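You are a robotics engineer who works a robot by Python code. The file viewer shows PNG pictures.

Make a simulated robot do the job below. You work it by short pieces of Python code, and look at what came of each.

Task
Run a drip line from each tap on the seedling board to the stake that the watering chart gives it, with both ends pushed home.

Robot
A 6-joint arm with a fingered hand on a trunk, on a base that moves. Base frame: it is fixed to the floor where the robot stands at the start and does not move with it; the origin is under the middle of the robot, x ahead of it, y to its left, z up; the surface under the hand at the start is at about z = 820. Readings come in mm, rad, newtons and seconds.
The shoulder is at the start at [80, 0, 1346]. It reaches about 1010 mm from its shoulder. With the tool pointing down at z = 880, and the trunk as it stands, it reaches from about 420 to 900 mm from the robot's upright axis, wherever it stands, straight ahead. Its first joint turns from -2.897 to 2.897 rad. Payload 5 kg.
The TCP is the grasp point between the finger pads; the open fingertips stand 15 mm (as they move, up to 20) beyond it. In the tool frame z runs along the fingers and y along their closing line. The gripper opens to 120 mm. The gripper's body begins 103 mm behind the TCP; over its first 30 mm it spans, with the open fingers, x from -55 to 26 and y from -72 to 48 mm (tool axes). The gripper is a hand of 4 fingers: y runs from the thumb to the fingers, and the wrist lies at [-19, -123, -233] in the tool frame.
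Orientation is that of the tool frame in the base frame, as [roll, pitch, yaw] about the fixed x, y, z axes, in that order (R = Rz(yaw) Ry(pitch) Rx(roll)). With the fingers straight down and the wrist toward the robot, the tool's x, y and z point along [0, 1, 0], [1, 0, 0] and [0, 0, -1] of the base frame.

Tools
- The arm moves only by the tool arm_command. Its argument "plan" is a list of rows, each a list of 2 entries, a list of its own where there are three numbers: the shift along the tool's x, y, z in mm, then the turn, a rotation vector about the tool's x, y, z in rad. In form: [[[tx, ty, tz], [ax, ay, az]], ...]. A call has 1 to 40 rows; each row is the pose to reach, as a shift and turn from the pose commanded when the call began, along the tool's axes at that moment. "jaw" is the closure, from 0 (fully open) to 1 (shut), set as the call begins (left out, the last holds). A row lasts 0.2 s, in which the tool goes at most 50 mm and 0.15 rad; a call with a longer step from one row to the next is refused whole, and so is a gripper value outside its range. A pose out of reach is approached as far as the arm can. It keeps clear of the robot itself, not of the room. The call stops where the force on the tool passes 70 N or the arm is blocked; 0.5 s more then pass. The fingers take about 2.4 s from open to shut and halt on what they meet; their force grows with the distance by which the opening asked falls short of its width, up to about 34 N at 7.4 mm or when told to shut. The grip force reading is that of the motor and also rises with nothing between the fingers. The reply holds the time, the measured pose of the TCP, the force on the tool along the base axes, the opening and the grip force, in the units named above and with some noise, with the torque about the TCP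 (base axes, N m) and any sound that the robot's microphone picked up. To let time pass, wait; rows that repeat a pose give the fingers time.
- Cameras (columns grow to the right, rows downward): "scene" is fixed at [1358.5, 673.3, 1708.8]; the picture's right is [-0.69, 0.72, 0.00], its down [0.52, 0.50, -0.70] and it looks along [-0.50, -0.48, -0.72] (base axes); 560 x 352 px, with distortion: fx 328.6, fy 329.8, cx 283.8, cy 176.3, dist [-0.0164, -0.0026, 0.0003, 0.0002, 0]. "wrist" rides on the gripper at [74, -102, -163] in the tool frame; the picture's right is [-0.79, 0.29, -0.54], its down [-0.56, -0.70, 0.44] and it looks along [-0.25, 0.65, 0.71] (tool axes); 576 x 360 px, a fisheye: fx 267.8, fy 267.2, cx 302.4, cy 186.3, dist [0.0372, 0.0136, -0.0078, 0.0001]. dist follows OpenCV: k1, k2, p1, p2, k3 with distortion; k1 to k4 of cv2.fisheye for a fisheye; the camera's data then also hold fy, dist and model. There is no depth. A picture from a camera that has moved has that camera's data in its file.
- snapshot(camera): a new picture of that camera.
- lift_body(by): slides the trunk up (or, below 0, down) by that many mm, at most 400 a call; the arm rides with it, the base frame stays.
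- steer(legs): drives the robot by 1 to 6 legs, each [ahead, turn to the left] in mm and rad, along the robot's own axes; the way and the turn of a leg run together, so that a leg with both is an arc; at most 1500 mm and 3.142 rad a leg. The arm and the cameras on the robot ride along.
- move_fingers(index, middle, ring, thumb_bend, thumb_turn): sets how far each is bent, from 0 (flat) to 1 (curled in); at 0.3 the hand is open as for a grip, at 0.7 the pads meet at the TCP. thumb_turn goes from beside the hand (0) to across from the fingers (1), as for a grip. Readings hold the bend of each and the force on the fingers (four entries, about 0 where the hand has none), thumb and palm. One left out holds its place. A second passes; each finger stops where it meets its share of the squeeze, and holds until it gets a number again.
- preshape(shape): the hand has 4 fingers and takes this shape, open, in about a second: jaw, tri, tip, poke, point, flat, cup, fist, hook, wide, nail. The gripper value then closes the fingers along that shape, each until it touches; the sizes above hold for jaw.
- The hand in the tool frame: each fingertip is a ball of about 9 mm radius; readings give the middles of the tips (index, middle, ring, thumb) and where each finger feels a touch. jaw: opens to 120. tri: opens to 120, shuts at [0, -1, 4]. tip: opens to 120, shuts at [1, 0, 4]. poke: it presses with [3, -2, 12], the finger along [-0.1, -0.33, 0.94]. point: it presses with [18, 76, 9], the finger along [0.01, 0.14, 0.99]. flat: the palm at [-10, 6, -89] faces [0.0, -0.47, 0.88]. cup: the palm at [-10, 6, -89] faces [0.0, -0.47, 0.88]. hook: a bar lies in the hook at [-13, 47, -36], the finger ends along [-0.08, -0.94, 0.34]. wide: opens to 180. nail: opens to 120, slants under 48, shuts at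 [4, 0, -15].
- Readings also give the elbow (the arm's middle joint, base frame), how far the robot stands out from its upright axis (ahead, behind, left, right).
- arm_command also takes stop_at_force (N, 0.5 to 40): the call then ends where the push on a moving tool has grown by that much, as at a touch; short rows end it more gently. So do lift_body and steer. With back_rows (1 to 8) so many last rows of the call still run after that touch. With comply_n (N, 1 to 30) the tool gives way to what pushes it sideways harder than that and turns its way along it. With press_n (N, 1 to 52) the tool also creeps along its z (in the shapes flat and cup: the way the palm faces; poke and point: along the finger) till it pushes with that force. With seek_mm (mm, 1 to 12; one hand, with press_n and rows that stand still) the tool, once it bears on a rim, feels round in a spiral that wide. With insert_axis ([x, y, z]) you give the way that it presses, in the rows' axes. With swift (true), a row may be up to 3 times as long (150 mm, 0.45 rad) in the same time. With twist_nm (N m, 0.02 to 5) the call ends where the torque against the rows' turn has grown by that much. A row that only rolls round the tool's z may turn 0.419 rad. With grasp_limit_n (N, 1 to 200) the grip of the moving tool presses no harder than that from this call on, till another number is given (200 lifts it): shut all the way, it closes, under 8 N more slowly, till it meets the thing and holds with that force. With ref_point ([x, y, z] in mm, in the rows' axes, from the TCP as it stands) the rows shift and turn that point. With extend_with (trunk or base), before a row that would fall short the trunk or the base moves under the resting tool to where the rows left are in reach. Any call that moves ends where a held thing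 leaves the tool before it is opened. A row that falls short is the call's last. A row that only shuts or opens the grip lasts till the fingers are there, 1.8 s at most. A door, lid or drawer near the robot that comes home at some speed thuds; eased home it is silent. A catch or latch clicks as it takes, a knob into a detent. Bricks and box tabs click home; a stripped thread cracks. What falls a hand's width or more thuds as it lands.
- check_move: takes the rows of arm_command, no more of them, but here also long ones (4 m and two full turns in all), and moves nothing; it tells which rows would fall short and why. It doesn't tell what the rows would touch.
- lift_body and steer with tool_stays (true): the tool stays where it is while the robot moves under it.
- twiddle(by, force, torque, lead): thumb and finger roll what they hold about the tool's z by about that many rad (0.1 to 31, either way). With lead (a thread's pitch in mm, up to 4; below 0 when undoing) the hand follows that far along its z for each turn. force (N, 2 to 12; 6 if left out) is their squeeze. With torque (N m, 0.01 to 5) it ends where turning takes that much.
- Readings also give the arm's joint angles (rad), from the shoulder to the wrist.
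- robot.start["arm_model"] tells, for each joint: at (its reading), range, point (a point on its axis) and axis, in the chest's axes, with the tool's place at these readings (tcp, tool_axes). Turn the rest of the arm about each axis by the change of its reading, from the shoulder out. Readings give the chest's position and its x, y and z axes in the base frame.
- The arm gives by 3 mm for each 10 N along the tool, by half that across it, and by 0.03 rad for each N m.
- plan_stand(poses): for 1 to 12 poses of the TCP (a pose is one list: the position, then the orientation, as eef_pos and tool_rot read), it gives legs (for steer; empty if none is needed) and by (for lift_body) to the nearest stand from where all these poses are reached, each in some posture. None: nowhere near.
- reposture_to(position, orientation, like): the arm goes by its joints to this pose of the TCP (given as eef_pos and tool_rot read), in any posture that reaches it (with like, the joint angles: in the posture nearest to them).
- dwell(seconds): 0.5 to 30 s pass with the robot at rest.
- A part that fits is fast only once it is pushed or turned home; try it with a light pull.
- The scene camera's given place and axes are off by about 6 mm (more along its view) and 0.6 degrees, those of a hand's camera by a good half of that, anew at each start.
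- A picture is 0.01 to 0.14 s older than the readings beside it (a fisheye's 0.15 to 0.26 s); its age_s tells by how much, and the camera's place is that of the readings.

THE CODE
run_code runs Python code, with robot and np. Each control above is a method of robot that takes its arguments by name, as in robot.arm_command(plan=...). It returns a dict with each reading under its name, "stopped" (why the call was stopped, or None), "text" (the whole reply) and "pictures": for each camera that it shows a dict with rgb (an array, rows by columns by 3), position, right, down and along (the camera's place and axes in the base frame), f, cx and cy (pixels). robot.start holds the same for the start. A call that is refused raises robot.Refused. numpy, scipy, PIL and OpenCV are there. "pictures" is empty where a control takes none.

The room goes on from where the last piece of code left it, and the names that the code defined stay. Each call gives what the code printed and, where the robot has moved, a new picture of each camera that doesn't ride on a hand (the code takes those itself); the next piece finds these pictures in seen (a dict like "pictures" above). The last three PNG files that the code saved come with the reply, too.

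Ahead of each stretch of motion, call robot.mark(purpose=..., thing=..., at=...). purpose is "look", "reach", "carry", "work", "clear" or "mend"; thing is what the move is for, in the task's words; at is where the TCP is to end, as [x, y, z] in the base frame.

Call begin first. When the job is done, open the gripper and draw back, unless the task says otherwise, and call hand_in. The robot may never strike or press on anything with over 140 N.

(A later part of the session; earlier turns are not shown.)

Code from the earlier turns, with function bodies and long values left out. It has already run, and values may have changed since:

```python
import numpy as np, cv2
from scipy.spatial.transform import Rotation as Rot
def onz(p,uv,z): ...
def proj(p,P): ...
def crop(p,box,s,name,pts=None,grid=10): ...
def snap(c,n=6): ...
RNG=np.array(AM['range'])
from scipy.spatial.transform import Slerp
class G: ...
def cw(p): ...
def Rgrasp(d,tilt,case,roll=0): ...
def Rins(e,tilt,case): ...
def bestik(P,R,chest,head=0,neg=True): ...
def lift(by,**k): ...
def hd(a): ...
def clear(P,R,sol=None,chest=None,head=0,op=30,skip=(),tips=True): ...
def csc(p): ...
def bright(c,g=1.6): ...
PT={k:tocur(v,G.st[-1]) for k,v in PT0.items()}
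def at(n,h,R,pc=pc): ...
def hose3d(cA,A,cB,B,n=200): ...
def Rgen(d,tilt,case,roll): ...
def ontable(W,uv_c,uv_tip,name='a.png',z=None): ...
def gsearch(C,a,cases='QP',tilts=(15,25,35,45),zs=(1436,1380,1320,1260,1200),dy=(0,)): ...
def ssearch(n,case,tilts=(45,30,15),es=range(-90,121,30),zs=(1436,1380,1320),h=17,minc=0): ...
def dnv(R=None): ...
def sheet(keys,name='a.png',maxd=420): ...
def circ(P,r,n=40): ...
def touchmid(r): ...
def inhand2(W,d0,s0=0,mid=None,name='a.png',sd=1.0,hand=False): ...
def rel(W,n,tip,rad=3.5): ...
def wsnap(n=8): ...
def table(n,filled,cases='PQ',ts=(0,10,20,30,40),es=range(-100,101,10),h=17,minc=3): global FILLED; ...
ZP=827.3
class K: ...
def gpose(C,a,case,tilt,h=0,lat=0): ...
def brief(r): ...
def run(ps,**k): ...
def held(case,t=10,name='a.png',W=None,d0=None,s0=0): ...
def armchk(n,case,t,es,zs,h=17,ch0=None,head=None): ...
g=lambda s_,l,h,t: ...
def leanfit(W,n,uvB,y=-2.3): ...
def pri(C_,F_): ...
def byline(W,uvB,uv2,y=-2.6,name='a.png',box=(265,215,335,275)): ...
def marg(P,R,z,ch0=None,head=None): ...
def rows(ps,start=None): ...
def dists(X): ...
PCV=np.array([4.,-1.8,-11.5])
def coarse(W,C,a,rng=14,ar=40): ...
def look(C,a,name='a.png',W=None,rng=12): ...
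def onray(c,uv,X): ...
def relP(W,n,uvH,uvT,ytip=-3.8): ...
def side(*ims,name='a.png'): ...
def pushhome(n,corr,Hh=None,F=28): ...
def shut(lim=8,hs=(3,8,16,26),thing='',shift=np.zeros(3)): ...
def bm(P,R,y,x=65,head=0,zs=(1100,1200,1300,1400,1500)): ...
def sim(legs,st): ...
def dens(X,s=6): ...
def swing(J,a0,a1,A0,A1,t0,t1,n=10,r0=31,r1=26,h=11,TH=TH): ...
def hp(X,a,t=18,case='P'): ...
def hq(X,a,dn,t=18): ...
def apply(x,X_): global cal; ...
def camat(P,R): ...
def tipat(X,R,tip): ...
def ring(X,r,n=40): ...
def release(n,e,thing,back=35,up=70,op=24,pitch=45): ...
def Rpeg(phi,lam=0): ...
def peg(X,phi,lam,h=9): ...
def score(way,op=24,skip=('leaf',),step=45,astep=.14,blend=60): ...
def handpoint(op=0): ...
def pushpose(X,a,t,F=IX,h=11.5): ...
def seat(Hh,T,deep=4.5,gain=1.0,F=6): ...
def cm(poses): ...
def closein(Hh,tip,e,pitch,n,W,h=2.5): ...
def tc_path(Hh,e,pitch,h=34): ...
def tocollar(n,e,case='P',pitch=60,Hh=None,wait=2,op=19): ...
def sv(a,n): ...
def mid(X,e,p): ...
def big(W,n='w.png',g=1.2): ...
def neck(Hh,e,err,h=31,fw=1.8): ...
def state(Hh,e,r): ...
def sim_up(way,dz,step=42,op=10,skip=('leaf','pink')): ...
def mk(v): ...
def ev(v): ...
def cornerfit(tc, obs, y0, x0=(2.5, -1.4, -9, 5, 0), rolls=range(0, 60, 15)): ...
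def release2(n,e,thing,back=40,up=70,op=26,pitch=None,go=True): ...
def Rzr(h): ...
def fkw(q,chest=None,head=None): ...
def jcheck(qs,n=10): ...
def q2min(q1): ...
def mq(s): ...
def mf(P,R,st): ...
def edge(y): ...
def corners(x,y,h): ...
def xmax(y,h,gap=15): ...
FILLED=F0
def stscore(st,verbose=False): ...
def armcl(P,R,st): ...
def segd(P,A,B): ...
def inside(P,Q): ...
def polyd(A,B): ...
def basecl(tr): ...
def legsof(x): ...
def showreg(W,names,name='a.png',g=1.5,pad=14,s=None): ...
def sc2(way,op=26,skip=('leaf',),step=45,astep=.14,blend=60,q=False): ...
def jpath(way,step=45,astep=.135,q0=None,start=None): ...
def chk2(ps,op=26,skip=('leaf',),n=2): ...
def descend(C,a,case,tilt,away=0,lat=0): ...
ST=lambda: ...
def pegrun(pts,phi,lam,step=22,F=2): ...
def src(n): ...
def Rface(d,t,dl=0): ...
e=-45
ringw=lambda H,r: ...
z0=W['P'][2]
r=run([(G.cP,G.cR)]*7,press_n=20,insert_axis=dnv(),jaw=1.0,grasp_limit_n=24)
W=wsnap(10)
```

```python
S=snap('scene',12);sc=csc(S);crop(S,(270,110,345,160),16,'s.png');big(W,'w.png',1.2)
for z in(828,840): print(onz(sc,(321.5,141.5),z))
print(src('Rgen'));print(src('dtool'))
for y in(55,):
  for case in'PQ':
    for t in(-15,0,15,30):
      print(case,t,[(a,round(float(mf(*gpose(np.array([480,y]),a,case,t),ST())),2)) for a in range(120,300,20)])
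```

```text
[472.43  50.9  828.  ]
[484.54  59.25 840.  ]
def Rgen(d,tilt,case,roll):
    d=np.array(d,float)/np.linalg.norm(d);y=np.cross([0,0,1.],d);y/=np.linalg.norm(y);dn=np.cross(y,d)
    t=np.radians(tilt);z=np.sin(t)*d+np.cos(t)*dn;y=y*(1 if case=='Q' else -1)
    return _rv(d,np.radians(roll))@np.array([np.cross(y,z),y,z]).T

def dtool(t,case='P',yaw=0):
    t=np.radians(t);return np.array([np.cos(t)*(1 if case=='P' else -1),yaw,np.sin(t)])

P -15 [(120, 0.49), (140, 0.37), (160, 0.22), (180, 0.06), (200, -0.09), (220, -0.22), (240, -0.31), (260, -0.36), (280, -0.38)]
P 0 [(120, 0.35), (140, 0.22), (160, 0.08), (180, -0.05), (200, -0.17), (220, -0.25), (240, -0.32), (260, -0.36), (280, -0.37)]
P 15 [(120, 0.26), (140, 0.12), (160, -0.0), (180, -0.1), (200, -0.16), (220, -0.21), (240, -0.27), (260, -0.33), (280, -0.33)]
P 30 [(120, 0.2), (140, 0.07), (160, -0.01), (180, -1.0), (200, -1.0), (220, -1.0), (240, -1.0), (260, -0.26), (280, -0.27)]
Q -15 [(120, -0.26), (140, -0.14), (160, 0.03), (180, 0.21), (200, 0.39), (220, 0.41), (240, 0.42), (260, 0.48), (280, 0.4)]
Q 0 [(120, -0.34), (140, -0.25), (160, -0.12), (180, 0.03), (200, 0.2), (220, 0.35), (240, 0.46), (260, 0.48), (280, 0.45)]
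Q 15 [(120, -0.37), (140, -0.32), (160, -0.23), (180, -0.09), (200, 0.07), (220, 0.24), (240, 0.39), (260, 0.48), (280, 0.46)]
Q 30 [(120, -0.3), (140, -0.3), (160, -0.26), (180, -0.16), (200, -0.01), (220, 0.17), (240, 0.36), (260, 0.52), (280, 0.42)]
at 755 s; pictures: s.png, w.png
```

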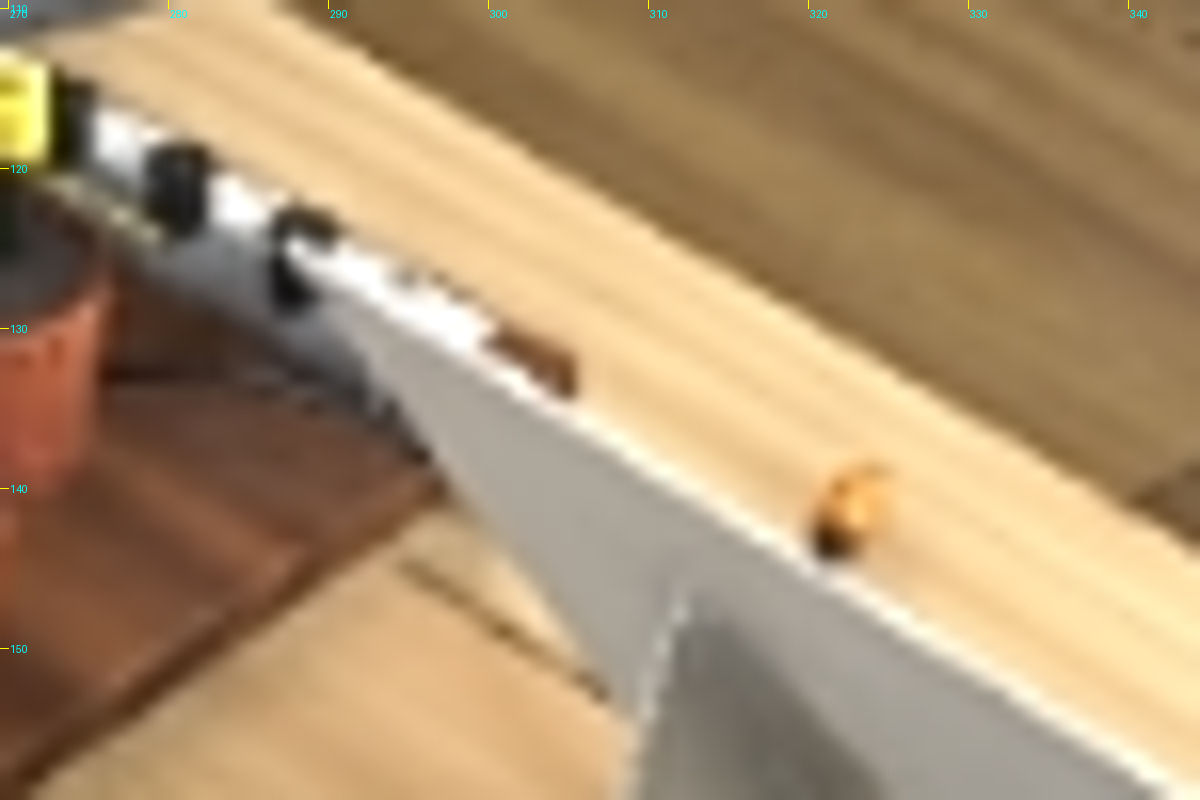

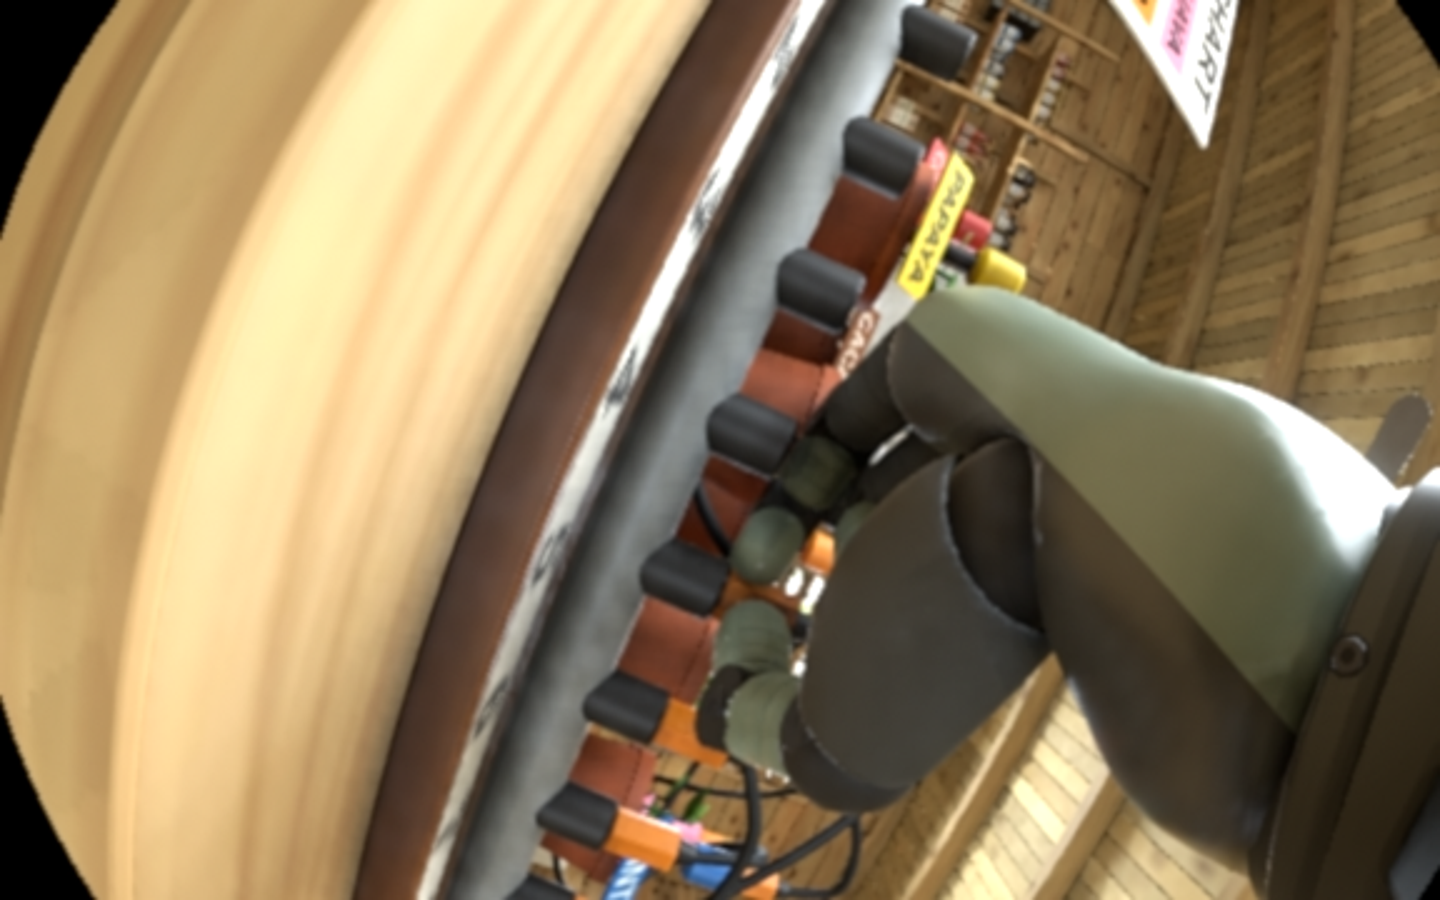

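```python
FILLED.add('t5')
PCQ=PCV.copy()
for t in(15,30,45):
  print('pitch',t)
  for e_ in range(-100,61,20):
    R=Rins(e_,t,'Q');P=PT['purple']+[0,0,11]-R@PCQ
    s=bestik(P,R,G.chest,G.head)
    if s is None: print('  ',e_,None);continue
    print('  ',e_,'m %.2f'%mq(s),s[0].round(2),clear(P,R,s,G.chest,G.head,12,('purple','leaf'))[:3])
```

```text
pitch 15
   -100 None
   -80 None
   -60 m 0.03 [-0.62  0.8   0.    0.77 -1.36 -1.51  2.97] [(9.3, 'yellow', 'hand'), (13.8, 'labels', 'hand'), (26.3, 'h_C', 'hand')]
   -40 m 0.36 [-0.56  0.53  0.    1.26 -1.24 -1.18  2.65] [(12.0, 'yellow', 'hand'), (19.7, 'labels', 'hand'), (21.0, 'h_C', 'hand')]
   -20 m 0.65 [-0.44  0.38  0.    1.51 -0.92 -0.82  2.3 ] [(14.6, 'h_C', 'hand'), (14.8, 't5', 'hand'), (22.0, 'yellow', 'hand')]
   0 m 0.60 [-0.27  0.33  0.    1.58 -0.23 -0.56  1.63] [(3.2, 'h_C', 'hand'), (7.4, 't5', 'hand'), (21.0, 'labels', 'hand')]
   20 m 0.67 [-0.11  0.4   0.    1.48  0.67 -0.64  0.77] [(-7.8, 'h_C', 'hand'), (8.2, 't5', 'hand'), (12.0, 'labels', 'hand')]
   40 m 0.83 [-0.    0.56  0.    1.21  1.15 -0.94  0.26] [(-12.4, 'h_C', 'hand'), (5.4, 't6', 'hand'), (8.1, 'labels', 'hand')]
   60 m 0.40 [ 0.05  0.86  0.    0.65  1.37 -1.24 -0.15] [(-13.8, 'white', 'hand'), (-12.7, 'h_C', 'hand'), (9.7, 'labels', 'hand')]
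pitch 30
   -100 None
   -80 None
   -60 m 0.32 [-0.6   0.84  0.    0.86 -1.16 -1.6   2.68] [(26.4, 'labels', 'hand'), (26.5, 'h_C', 'hand'), (26.9, 'yellow', 'hand')]
   -40 m 0.66 [-0.55  0.6   0.    1.31 -1.03 -1.35  2.32] [(21.2, 'h_C', 'hand'), (22.6, 'yellow', 'hand'), (31.3, 'labels', 'hand')]
   -20 m 0.73 [-0.44  0.46  0.    1.55 -0.72 -1.08  1.95] [(13.9, 'h_C', 'hand'), (21.5, 't5', 'hand'), (28.4, 'yellow', 'hand')]
   0 m 0.68 [-0.29  0.41  0.    1.63 -0.23 -0.9   1.46] [(2.6, 'h_C', 'hand'), (19.0, 't5', 'hand'), (33.8, 'labels', 'hand')]
   20 m 0.72 [-0.14  0.45  0.    1.56  0.36 -0.9   0.88] [(-8.4, 'h_C', 'hand'), (22.8, 'labels', 'hand'), (28.0, 'white', 'hand')]
   40 m 0.86 [-0.03  0.59  0.    1.33  0.82 -1.06  0.39] [(-6.9, 'h_C', 'hand'), (9.8, 'white', 'hand'), (17.9, 'labels', 'hand')]
   60 m 0.65 [ 0.03  0.82  0.    0.9   1.08 -1.27 -0.03] [(-12.9, 'h_C', 'hand'), (-5.2, 'white', 'hand'), (24.9, 'labels', 'hand')]
pitch 45
   -100 None
   -80 None
   -60 m 0.30 [-0.57  0.93  0.    0.82 -0.98 -1.71  2.48] [(26.5, 'h_C', 'hand'), (34.8, 'yellow', 'hand'), (38.5, 'labels', 'hand')]
   -40 m 0.47 [-0.53  0.71  0.    1.26 -0.89 -1.53  2.08] [(21.2, 'h_C', 'hand'), (33.3, 'yellow', 'hand'), (38.6, 'labels', 'hand')]
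   -20 m 0.67 [-0.44  0.57  0.    1.51 -0.65 -1.34  1.72] [(12.5, 'h_C', 'hand'), (32.2, 't5', 'hand'), (34.7, 'yellow', 'hand')]
   0 m 0.79 [-0.32  0.52  0.    1.61 -0.28 -1.19  1.32] [(1.6, 'h_C', 'hand'), (29.1, 't5', 'hand'), (40.0, 'labels', 'hand')]
   20 m 0.81 [-0.19  0.54  0.    1.57  0.14 -1.15  0.88] [(-5.1, 'h_C', 'hand'), (29.7, 'white', 'hand'), (35.1, 'labels', 'hand')]
   40 m 0.80 [-0.08  0.63  0.    1.4   0.53 -1.21  0.44] [(-9.6, 'h_C', 'hand'), (11.8, 'white', 'hand'), (30.3, 'labels', 'hand')]
   60 m 0.68 [-0.02  0.81  0.    1.06  0.81 -1.33  0.03] [(-5.7, 'h_C', 'hand'), (8.3, 'white', 'hand'), (35.1, 'orange', 'hand')]
at 755 s; pictures: none, as the robot has not moved
```

```python
C=np.array([468,50,ZP]);a=197
hov=gpose(C,a,'Q',8,30,lat=-12)
print(round(mf(*hov,ST()),2),bestik(*hov,G.chest,G.head)[0].round(2))
r=release2('t5',e,"plug in tap 5",back=45,up=65,op=26,pitch=35)
robot.mark(purpose='reach',thing="other plug of the drip line from tap 5",at=gpose(C,a,'Q',10)[0].round().tolist())
sl=Slerp([0,1],Rot.from_matrix([G.cR,hov[1]]));print(Rot.from_matrix(G.cR.T@hov[1]).magnitude())
way=[(np.array([470,-60,945.]),sl(.62).as_matrix()),(hov[0]+[0,-5,35],sl(.96).as_matrix()),hov]
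ps=jpath(way);ps=chk2(ps,26,n=4);print(np.array([p[0] for p in ps]).round())
```

```text
0.02 [-0.86  0.39  0.    1.78 -0.73 -1.99  0.9 ]
rows 8 margin 0.65 maxdq 0.17 elbow zmin 906 qend [-0.01  0.42  0.    1.8   0.68 -1.33 -1.78]
  clear [(4.8, 't4', 'hand', 0), (6.6, 't3', 'hand', 0), (8.1, 'labels', 'hand', 0)]
t 756.8 P [502.6, -239.4, 947.0] F [-0.6, -0.8, -0.1] w 26.6 ff 0.0 0.1 [] 
2.157748667947446
rows 19 marg -0.01 maxdq 0.17 [(42.5, 'yellow', 'hand', 3), (44.7, 'board', 'hand', 18), (48.2, 'table', 'hand', 18), (52.7, 't3', 'hand', 2)] ok
[[ 502. -229.  946.]
 [ 502. -211.  939.]
 [ 500. -195.  935.]
 [ 496. -179.  934.]
 [ 491. -164.  935.]
 [ 486. -150.  938.]
 [ 482. -135.  941.]
 [ 477. -119.  944.]
 [ 473. -103.  946.]
 [ 471.  -86.  947.]
 [ 470.  -67.  946.]
 [ 470.  -45.  941.]
 [ 470.  -23.  932.]
 [ 468.   -1.  921.]
 [ 465.   21.  909.]
 [ 461.   40.  897.]
 [ 459.   53.  883.]
 [ 460.   56.  859.]
 [ 460.   58.  846.]]
at 757 s; pictures: scene
```

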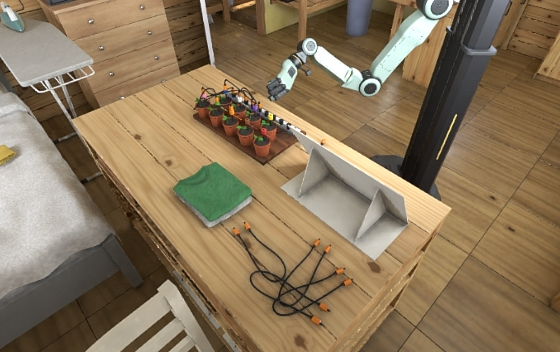

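```python
hov=gpose(C,202,'Q',3,30,lat=-12)
sl=Slerp([0,1],Rot.from_matrix([G.cR,hov[1]]))
way=[(np.array([475,-70,950.]),sl(.62).as_matrix()),(hov[0]+[0,-8,35],sl(.96).as_matrix()),hov]
ps=jpath(way);ps=chk2(ps,26,n=4);assert ps
run(ps);W=wsnap(10);K.W=W;big(W,'w.png',1.1);print(proj(cw(W),C))
```

```text
rows 19 marg 0.07 maxdq 0.17 [(45.2, 'board', 'hand', 18), (48.2, 'table', 'hand', 18), (49.3, 'yellow', 'hand', 3), (59.3, 't5', 'hand', 0)] ok
t 760.9 P [461.5, 58.5, 842.1] F [-0.2, -0.3, -0.1] w 26.6 ff 0.1 0.0 [] 
[285.38 234.7 ]
at 761 s; pictures: scene, w.png
```

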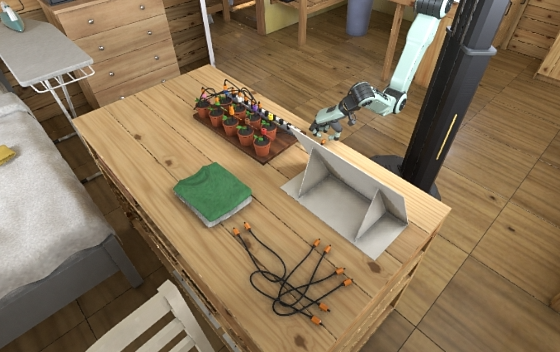

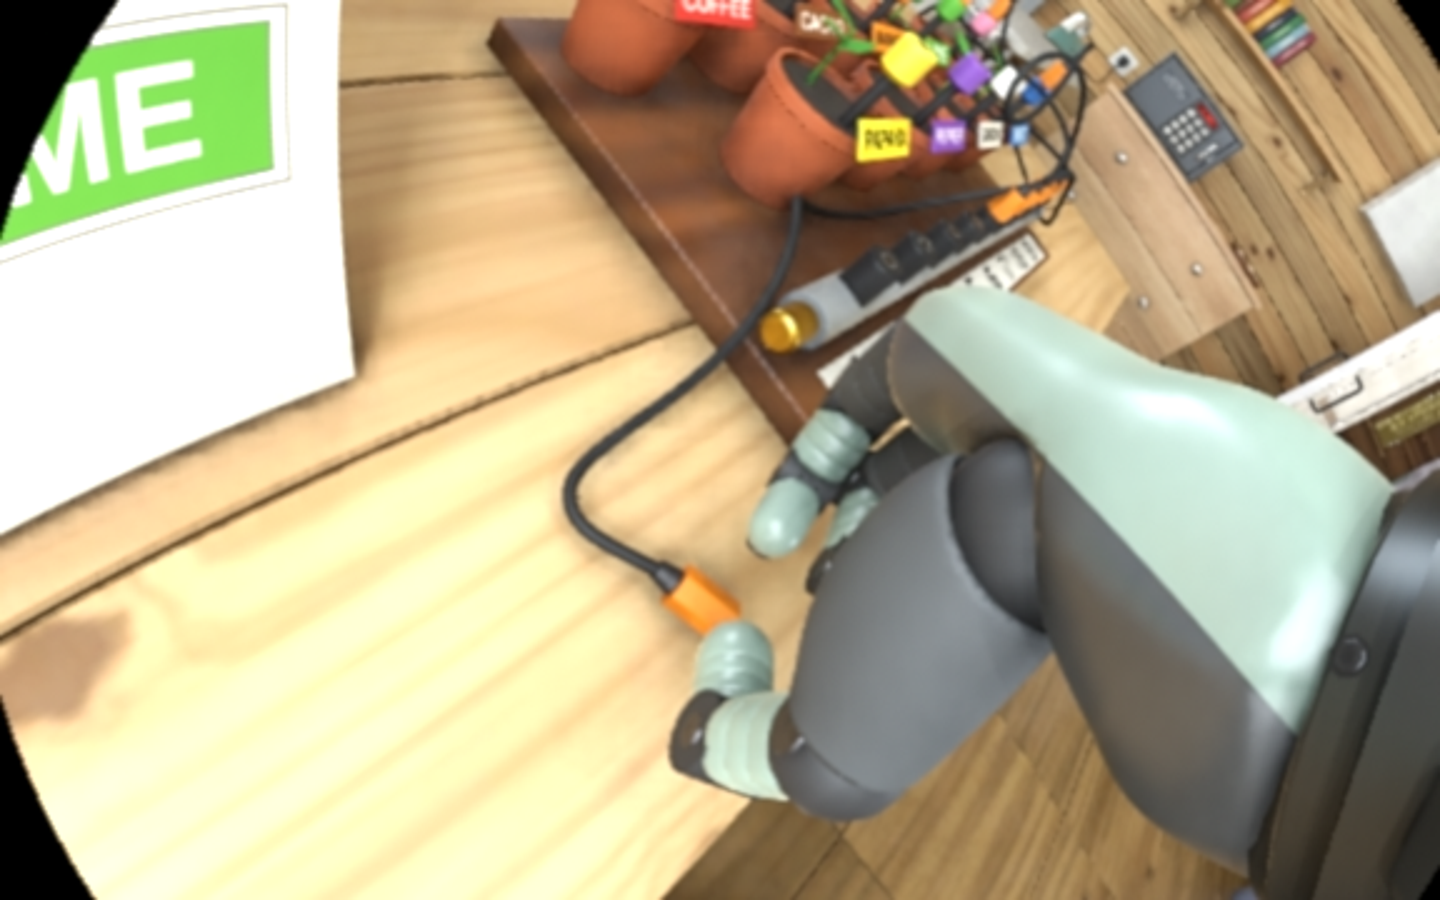

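```python
C,a=ontable(W,(281,240.5),(299,254));a%=360
for t in(0,5,10,15):
    g=gpose(C,a,'Q',t);print(t,round(mf(*g,ST()),2),bestik(*g,G.chest,G.head)[0].round(2),cm([g]))
print(RNG)
```

```text
cost 0.114 [467.82  58.18 827.32] heading -161.6 slope -0.04
0 0.16 [-0.83  0.28  0.    1.84 -0.64 -1.84  1.  ] ok
5 0.11 [-0.84  0.32  0.    1.78 -0.68 -1.89  0.96] ok
10 0.07 [-0.86  0.36  0.    1.72 -0.72 -1.94  0.91] ok
15 0.03 [-0.87  0.4   0.    1.65 -0.76 -1.97  0.87] ok
[[-2.86  2.86]
 [-1.15  2.16]
 [ 0.    0.  ]
 [ 0.03  2.57]
 [-2.86  2.86]
 [-2.01  2.01]
 [-3.    3.  ]]
at 761 s; pictures: scene, a.png
```

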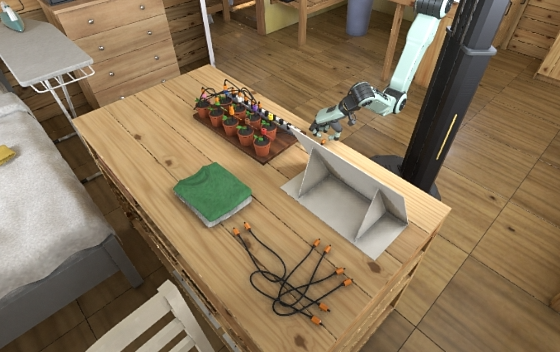

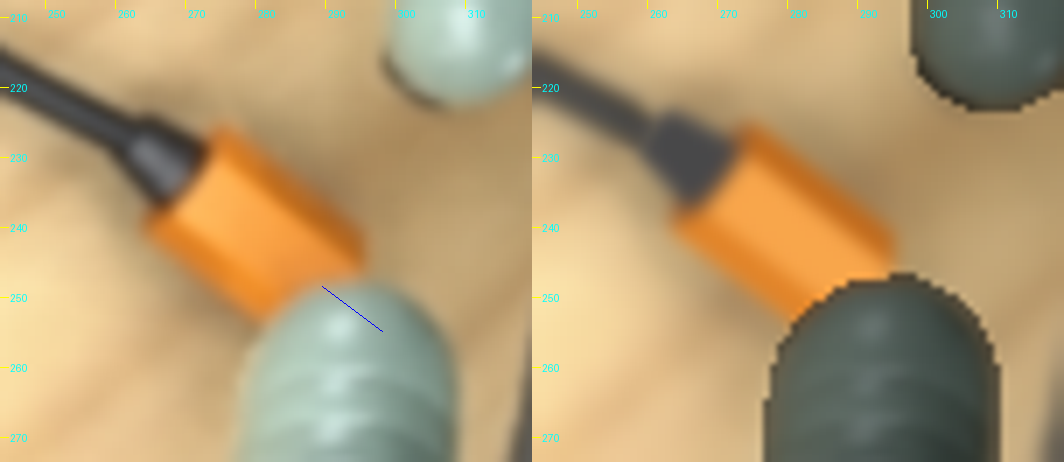

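```python
st=ST();print(st)
for z in(1283,1350,1450,1550,1650):
    print(z,[(t,a_,round(float(mf(*gpose(C,a_,'P',t),(st[0],st[1],st[2],z))),2)) for t in(0,10,18) for a_ in(180,198)])
g=gpose(C,a,'P',10);print(robot.check_move(plan=rows([g]))['text'][:600])
print(robot.plan_stand(poses=[list(g[0])+list(Rot.from_matrix(g[1]).as_euler('xyz'))])['text'][:400])
```

```text
(np.float64(-106.7), np.float64(215.3), np.float64(-46.59237770029103), np.float64(1283.0))
1283 [(0, 180, -0.08), (0, 198, -0.19), (10, 180, -0.13), (10, 198, -0.22), (18, 180, -0.15), (18, 198, -0.22)]
1350 [(0, 180, 0.05), (0, 198, -0.04), (10, 180, 0.02), (10, 198, -0.05), (18, 180, 0.02), (18, 198, 0.01)]
1450 [(0, 180, 0.31), (0, 198, 0.26), (10, 180, 0.23), (10, 198, -1.0), (18, 180, -1.0), (18, 198, -1.0)]
1550 [(0, 180, -1.0), (0, 198, -1.0), (10, 180, -1.0), (10, 198, -1.0), (18, 180, -1.0), (18, 198, -1.0)]
1650 [(0, 180, -1.0), (0, 198, -1.0), (10, 180, -1.0), (10, 198, -1.0), (18, 180, -1.0), (18, 198, -1.0)]
would fall short: row 1 (row 1: joint 5 at its end (1 is at the shoulder); short by 6.0 mm and 0.768 rad; the last pose is in reach with the trunk moved by 100.0 mm; with extend_with the robot looks for a place from which the rows are in reach)
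fingertips at the last pose, as now bent (base frame): [[461.0, 81.0, 828.0], [490.0, 62.0, 866.0], [514.0, 67.0, 872.0], [476.0, 39.0, 829.0]]
legs: [[0.0, -0.244], [309.2, 0.0], [0.0, 0.244]]
by: 100.0
at 761 s; pictures: scene
```

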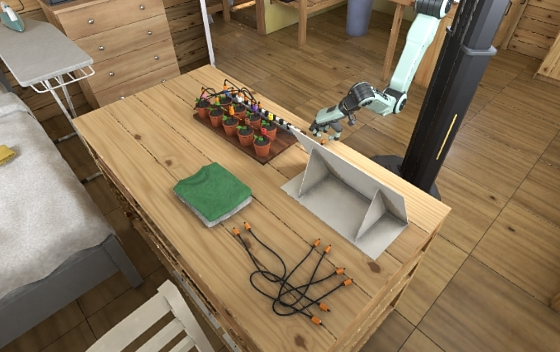

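```python
for z in(1360,1380,1400,1420):
    s4=(st[0],st[1],st[2],z)
    print(z,[(t,[round(float(mf(*gpose(C,a,'P',t,h),s4)),2) for h in(-4,30)]) for t in(5,10,15,20)],'purple',[(e_,round(float(mf(*tipat(PT['purple']+[0,0,-8],Rins(e_,15,'P'),np.array([22,-3,-5.])),s4)),2)) for e_ in(-60,-40,-20,0)])
g=gpose(C,a,'P',12);ch=np.array([st[0],st[1],1395]);s=bestik(*g,ch,G.head);print(s[0].round(2),clear(*g,s,ch,G.head,26)[:4])
```

```text
1360 [(5, [-0.02, -0.1]), (10, [-0.01, -0.11]), (15, [0.03, -0.09]), (20, [-1.0, -0.05])] purple [(-60, 0.6), (-40, 0.59), (-20, 0.25), (0, -0.11)]
1380 [(5, [0.04, -0.05]), (10, [0.06, -0.05]), (15, [0.14, -0.02]), (20, [-1.0, 0.07])] purple [(-60, 0.6), (-40, 0.52), (-20, 0.19), (0, -0.05)]
1400 [(5, [0.11, 0.0]), (10, [0.15, 0.01]), (15, [-1.0, 0.06]), (20, [-1.0, -1.0])] purple [(-60, 0.59), (-40, 0.44), (-20, 0.12), (0, -1.0)]
1420 [(5, [0.19, 0.06]), (10, [-1.0, 0.09]), (15, [-1.0, 0.03]), (20, [-1.0, -1.0])] purple [(-60, 0.59), (-40, 0.36), (-20, 0.05), (0, -1.0)]
[-0.51  0.84  0.    0.5   0.42 -1.87 -2.1 ] [(17.2, 'table', 'hand'), (38.6, 'board', 'hand'), (73.7, 'chart', 'hand'), (83.5, 't1', 'hand')]
at 761 s; pictures: none, as the robot has not moved
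```

```python
robot.mark(purpose='reach',thing="other plug of the drip line from tap 5",at=gpose(C,a,'P',8)[0].round().tolist())
lift(117)
hov=gpose(C,188,'P',6,24,lat=10)
way=[(np.array([470,55,905.]),Rgrasp(108,0,'P')),(hov[0]+[0,0,22],Rgrasp(170,3,'P')),hov]
ps=jpath(way,astep=.145);ps=chk2(ps,26,n=4);print(np.array([p[0] for p in ps]).round())
```

```text
t 762.9 P [460.7, 59.3, 959.0] F [0.0, -1.0, 0.3] w 26.6 ff 0.0 0.0 [] 
[-107.5, 214.3, 1398.5]
rows 23 marg 0.06 maxdq 0.14 [(37.1, 'board', 'hand', 22), (41.8, 'table', 'hand', 22), (75.2, 't1', 'hand', 22), (84.0, 'chart', 'hand', 22)] ok
[[461.  58. 951.]
 [461.  57. 937.]
 [461.  57. 924.]
 [461.  57. 914.]
 [461.  57. 906.]
 [462.  57. 901.]
 [463.  57. 899.]
 [465.  56. 898.]
 [466.  55. 900.]
 [468.  55. 902.]
 [469.  54. 904.]
 [470.  55. 905.]
 [471.  56. 901.]
 [472.  57. 894.]
 [472.  57. 886.]
 [472.  57. 879.]
 [471.  56. 872.]
 [471.  55. 868.]
 [471.  53. 864.]
 [473.  49. 859.]
 [474.  49. 851.]
 [473.  50. 843.]
 [472.  50. 839.]]
at 763 s; pictures: scene
```

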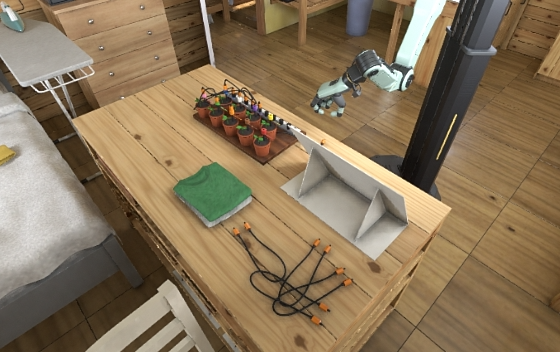

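```python
run(ps);W=wsnap(10);K.W=W;big(W,'w.png',1.1);C2,a2=look(C,a,W=W,rng=6);a2%=360;print(C2-C,a2-a)
```

```text
t 767.9 P [470.7, 50.2, 841.3] F [-0.7, 0.2, 0.6] w 26.6 ff 0.0 0.0 [] 
cost 0.089 [466.34  53.19 827.27] heading -163.1 slope -0.03
[-1.48 -4.99 -0.05] -1.4435772596365837
at 768 s; pictures: scene, w.png, a.png
```

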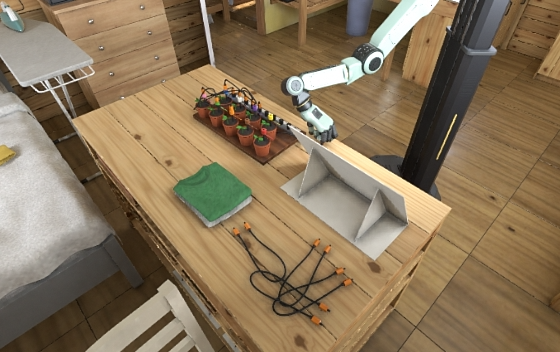

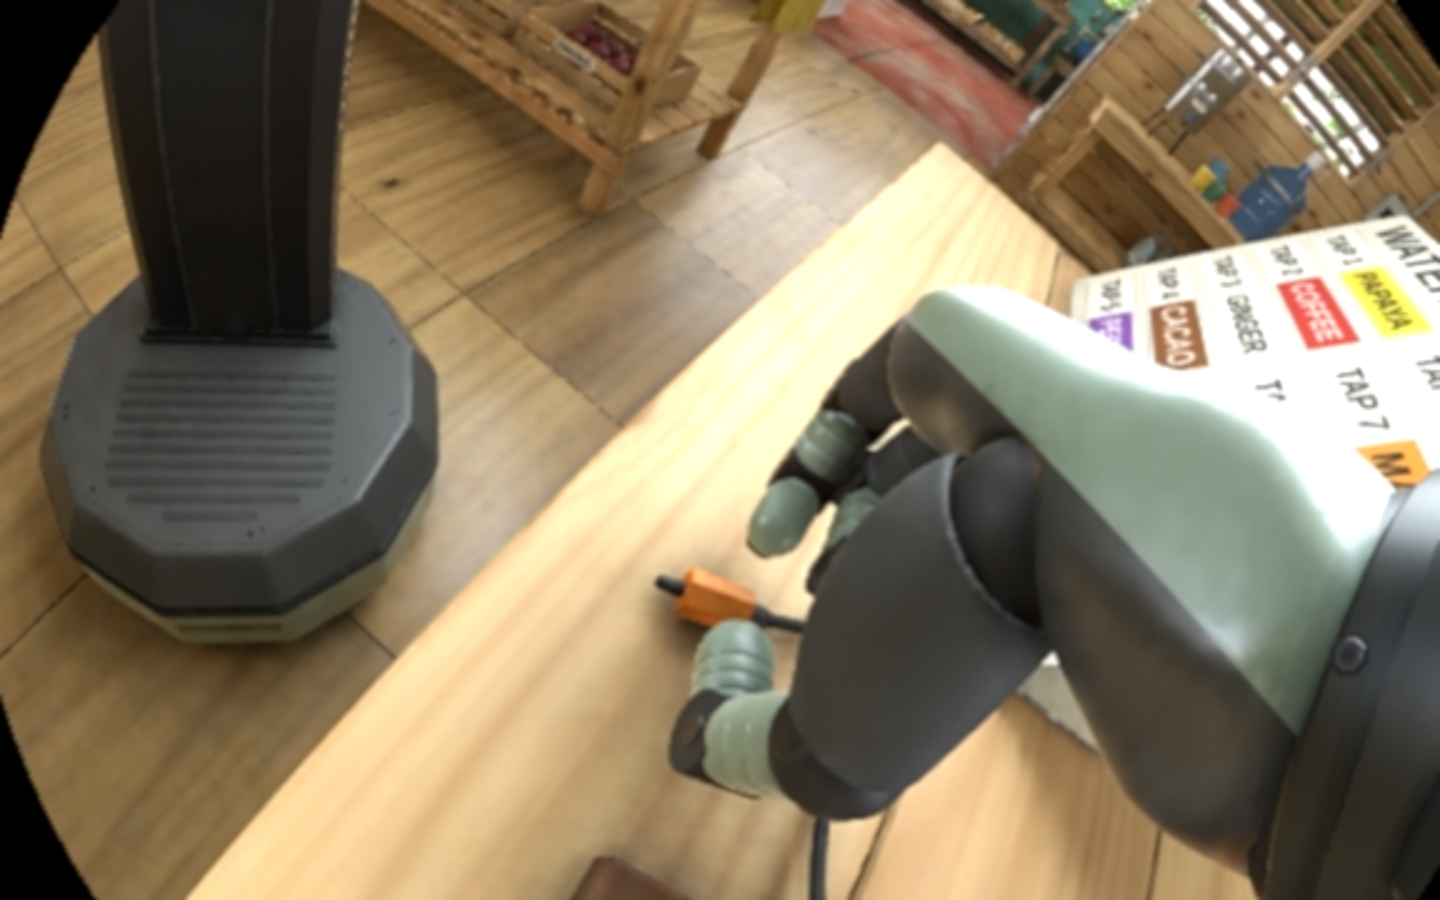

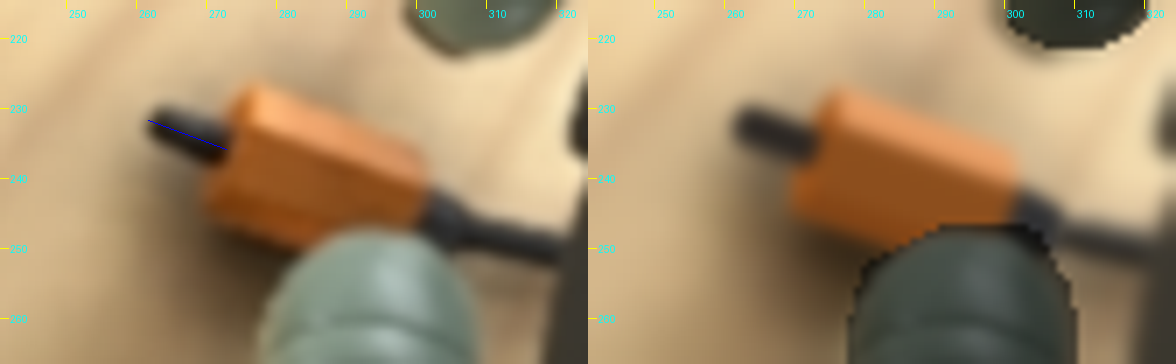

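```python
C=np.array([466.8,54.6,ZP]);a=196.5
print([round(float(mf(*gpose(C,a,'P',9,h),ST())),2) for h in(20,5,-4,-7)])
dz=descend(C,a,'P',9)
print(G.q)
```

```text
[0.04, 0.1, 0.14, 0.15]
t 770.4 P [469.0, 55.5, 813.0] F [-0.2, 0.4, 0.3] w 26.6 ff 0.5 0.4 ['touch: [[1.9, 21.8, -6.6], -, -, [-1.8, -15.7, -6.0]]'] stopped in row 9: the force on the tool changed by as much as was aske
touch [array([461.9,  76.2, 819.7]), None, None, array([476.1,  41.3, 818.7])] dz -2.3
[-0.49  0.78  0.    0.61  0.46 -1.87 -2.1 ]
at 770 s; pictures: scene, w.png
```

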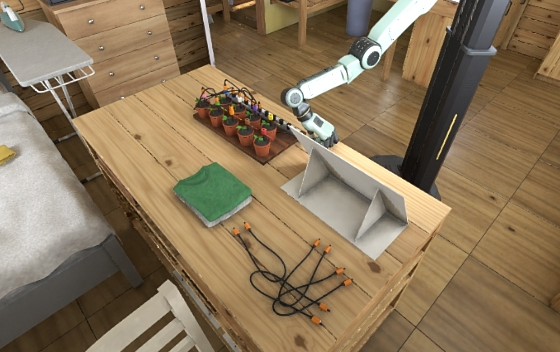

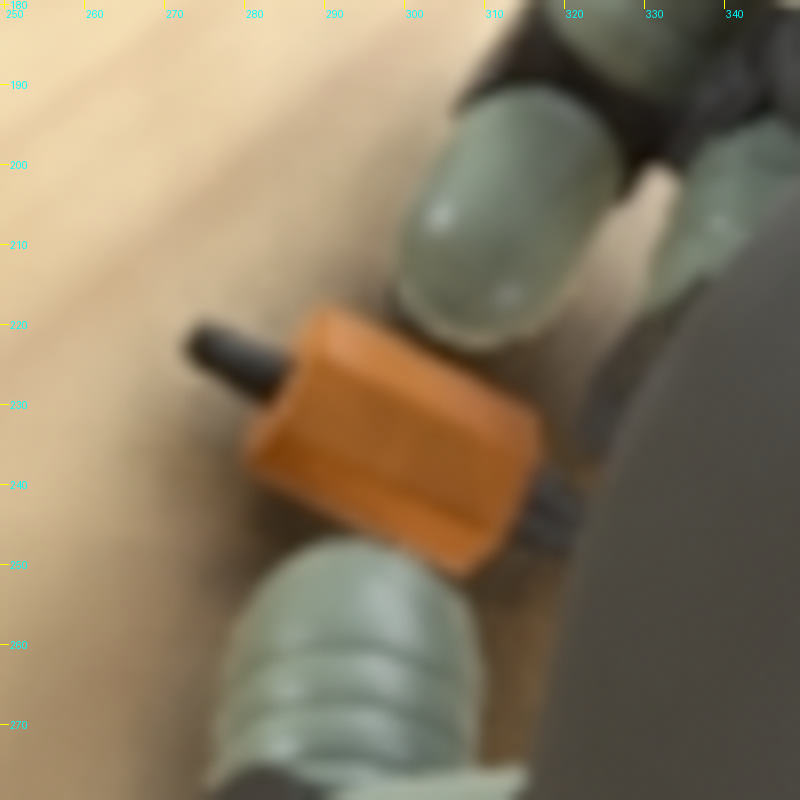

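```python
r=shut(9,(3,8,16),"other plug of the drip line from tap 5",shift=1.0*hd(a)+1.3*hd(a-90))
W=wsnap(8);held('P',9,W=W);print(r['touch'])
```

```text
t 771.4 P [467.6, 57.6, 812.7] F [0.7, -1.7, 2.5] w 26.2 ff 1.0 1.3 ['mean force: [0.51, -0.15, 2.36]', 'touch: [[3.4, 22.1, -6.2], -, -, [-1.7, -14.5, -6.9]]'] 
t 772.7 P [467.9, 57.1, 812.4] F [0.3, -0.1, 1.3] w 12.8 ff 4.6 4.0 ['mean force: [-0.25, 0.72, 3.11]', 'touch: [[3.9, 8.3, -14.0], -, -, [3.2, -10.5, -14.0]]'] 
t 773.8 P [467.1, 57.2, 828.6] F [-0.6, 0.6, -0.5] w 9.0 ff 3.7 3.6 ['touch: [[3.8, 6.5, -14.6], -, -, [2.9, -8.8, -13.9]]'] 
cost 0.136 C [  2.32  -1.84 -10.42] d [ 0.99 -0.13  0.04] tilt 2.3 yaw -7.3 tip [22.63 -4.46 -9.59] pinch along 2.1 off [-0.12 -0.79  0.33]
[[3.8, 6.5, -14.6], None, None, [2.9, -8.8, -13.9]]
at 774 s; pictures: scene, a.png
```

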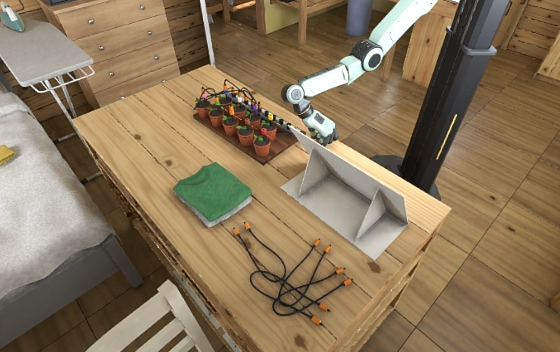

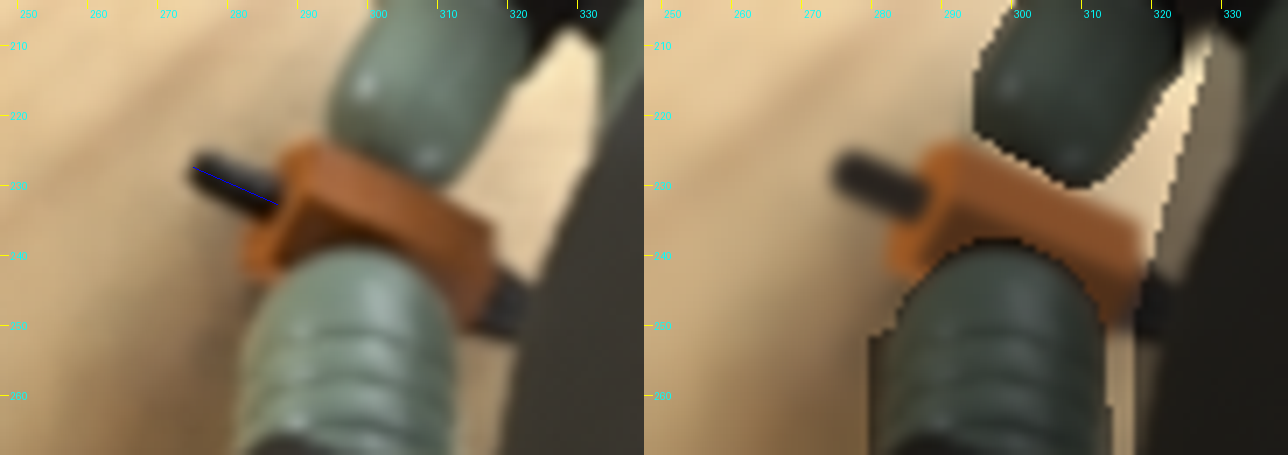

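```python
tip=K.tip.copy();tt=6;e=-45
way=[hq((463,50,865),178,8,tt),hq((455,30,970),160,45,tt),hq((420,-30,1060),150,75,tt),hq((345,-200,1085),145,85,tt),hq((390,-390,1080),140,88,tt),hq((520,-350,1055),137,88,tt),tipat(PT['purple']+[-6,-16,45],Rins(e,9,'P'),tip),tipat(PT['purple']+[0,0,17],Rins(e,9,'P'),tip)]
print([round(float(mf(*w_,ST())),2) for w_ in way])
ps=jpath(way,step=36);ps=chk2(ps,10,n=4);print(np.array([p[0] for p in ps]).round())
```

```text
[0.1, 0.42, 0.2, 0.33, 0.39, 0.39, 0.5, 0.42]
rows 35 marg 0.08 maxdq 0.20 [(28.1, 'purple', 'hand', 34), (31.7, 'h_C', 'hand', 34), (32.2, 'yellow', 'hand', 34), (32.7, 'table', 'hand', 0)] ok
[[ 470.   57.  830.]
 [ 472.   56.  837.]
 [ 470.   54.  847.]
 [ 466.   49.  861.]
 [ 468.   45.  876.]
 [ 471.   41.  894.]
 [ 472.   37.  916.]
 [ 471.   33.  940.]
 [ 465.   28.  964.]
 [ 459.   20.  985.]
 [ 454.   10. 1007.]
 [ 446.   -4. 1030.]
 [ 436.  -23. 1053.]
 [ 424.  -53. 1064.]
 [ 411.  -85. 1069.]
 [ 396. -116. 1073.]
 [ 380. -146. 1078.]
 [ 364. -177. 1083.]
 [ 356. -209. 1087.]
 [ 364. -243. 1087.]
 [ 373. -277. 1087.]
 [ 381. -310. 1088.]
 [ 390. -344. 1088.]
 [ 397. -378. 1087.]
 [ 410. -403. 1075.]
 [ 443. -398. 1065.]
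 [ 475. -386. 1060.]
 [ 506. -371. 1057.]
 [ 536. -353. 1058.]
 [ 559. -329. 1051.]
 [ 577. -302. 1039.]
 [ 590. -273. 1025.]
 [ 601. -244. 1010.]
 [ 607. -230.  992.]
 [ 607. -227.  982.]]
at 774 s; pictures: scene
```

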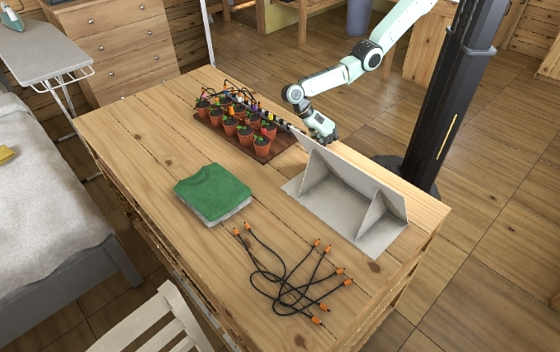

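```python
robot.mark(purpose='carry',thing="plug of the drip line to the purple stake",at=way[-1][0].round().tolist())
r=run(ps[:6],jaw=1.0,grasp_limit_n=15)
W=wsnap(8);held('P',5,W=W);print(r['touch'])
```

```text
t 775.7 P [472.2, 41.4, 895.1] F [0.4, 1.3, -0.1] w 7.0 ff 8.6 8.5 ['touch: [[4.2, 6.3, -12.2], -, -, [2.8, -8.0, -14.5]]'] 
cost 0.177 C [ 1.68 -0.47 -7.97] d [ 0.99 -0.12  0.03] tilt 1.9 yaw -6.8 tip [22.03 -2.91 -7.3 ] pinch along 2.9 off [ 0.01 -0.53 -2.13]
[[4.2, 6.3, -12.2], None, None, [2.8, -8.0, -14.5]]
at 776 s; pictures: scene, a.png
```

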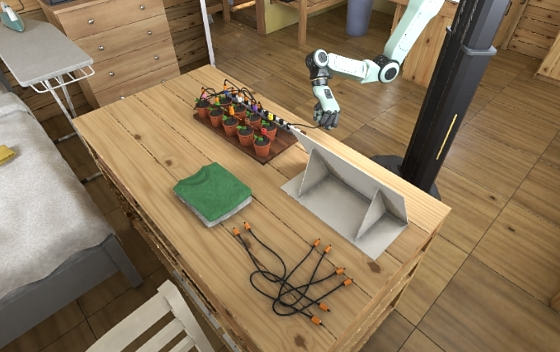

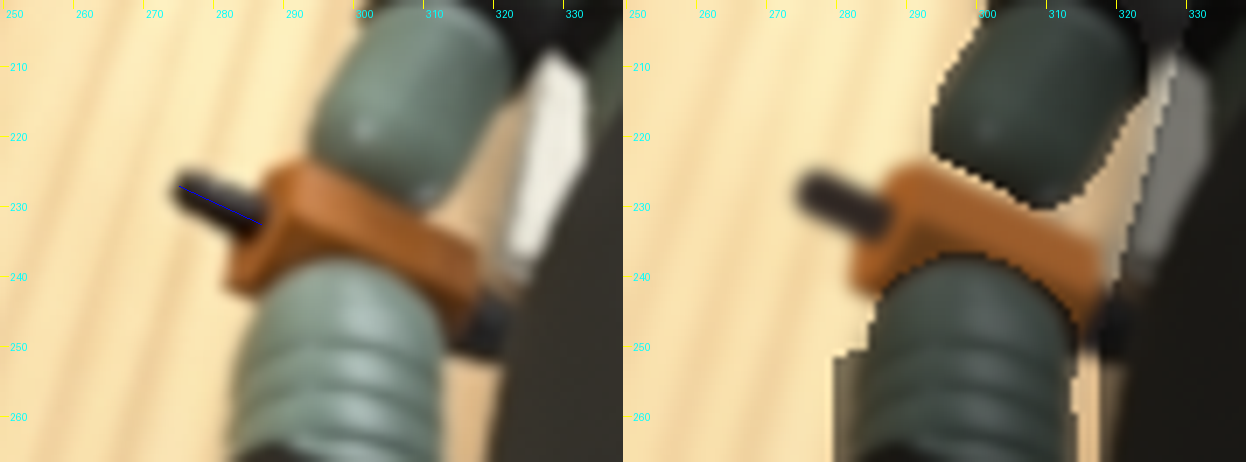

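```python
r=run(ps[6:19]);W=wsnap(6);big(W,'w.png',1.2);S=snap('scene');crop(S,(205,40,345,150),9,'s.png');print(r['touch'])
```

```text
t 779.2 P [383.7, -140.4, 1078.8] F [0.7, 0.3, -0.6] w 0.0 ff 0.0 0.0 ['heard: thud'] stopped in row 13: the held thing left the tool; the commanded pose is
Traceback (most recent call last):
  File "code477", line 1, in <module>
    r=run(ps[6:19]);W=wsnap(6);big(W,'w.png',1.2);S=snap('scene');crop(S,(205,40,345,150),9,'s.png');print(r['touch'])
                                                                                                           ~^^^^^^^^^
KeyError: 'touch'
at 779 s; pictures: scene, w.png, s.png
```

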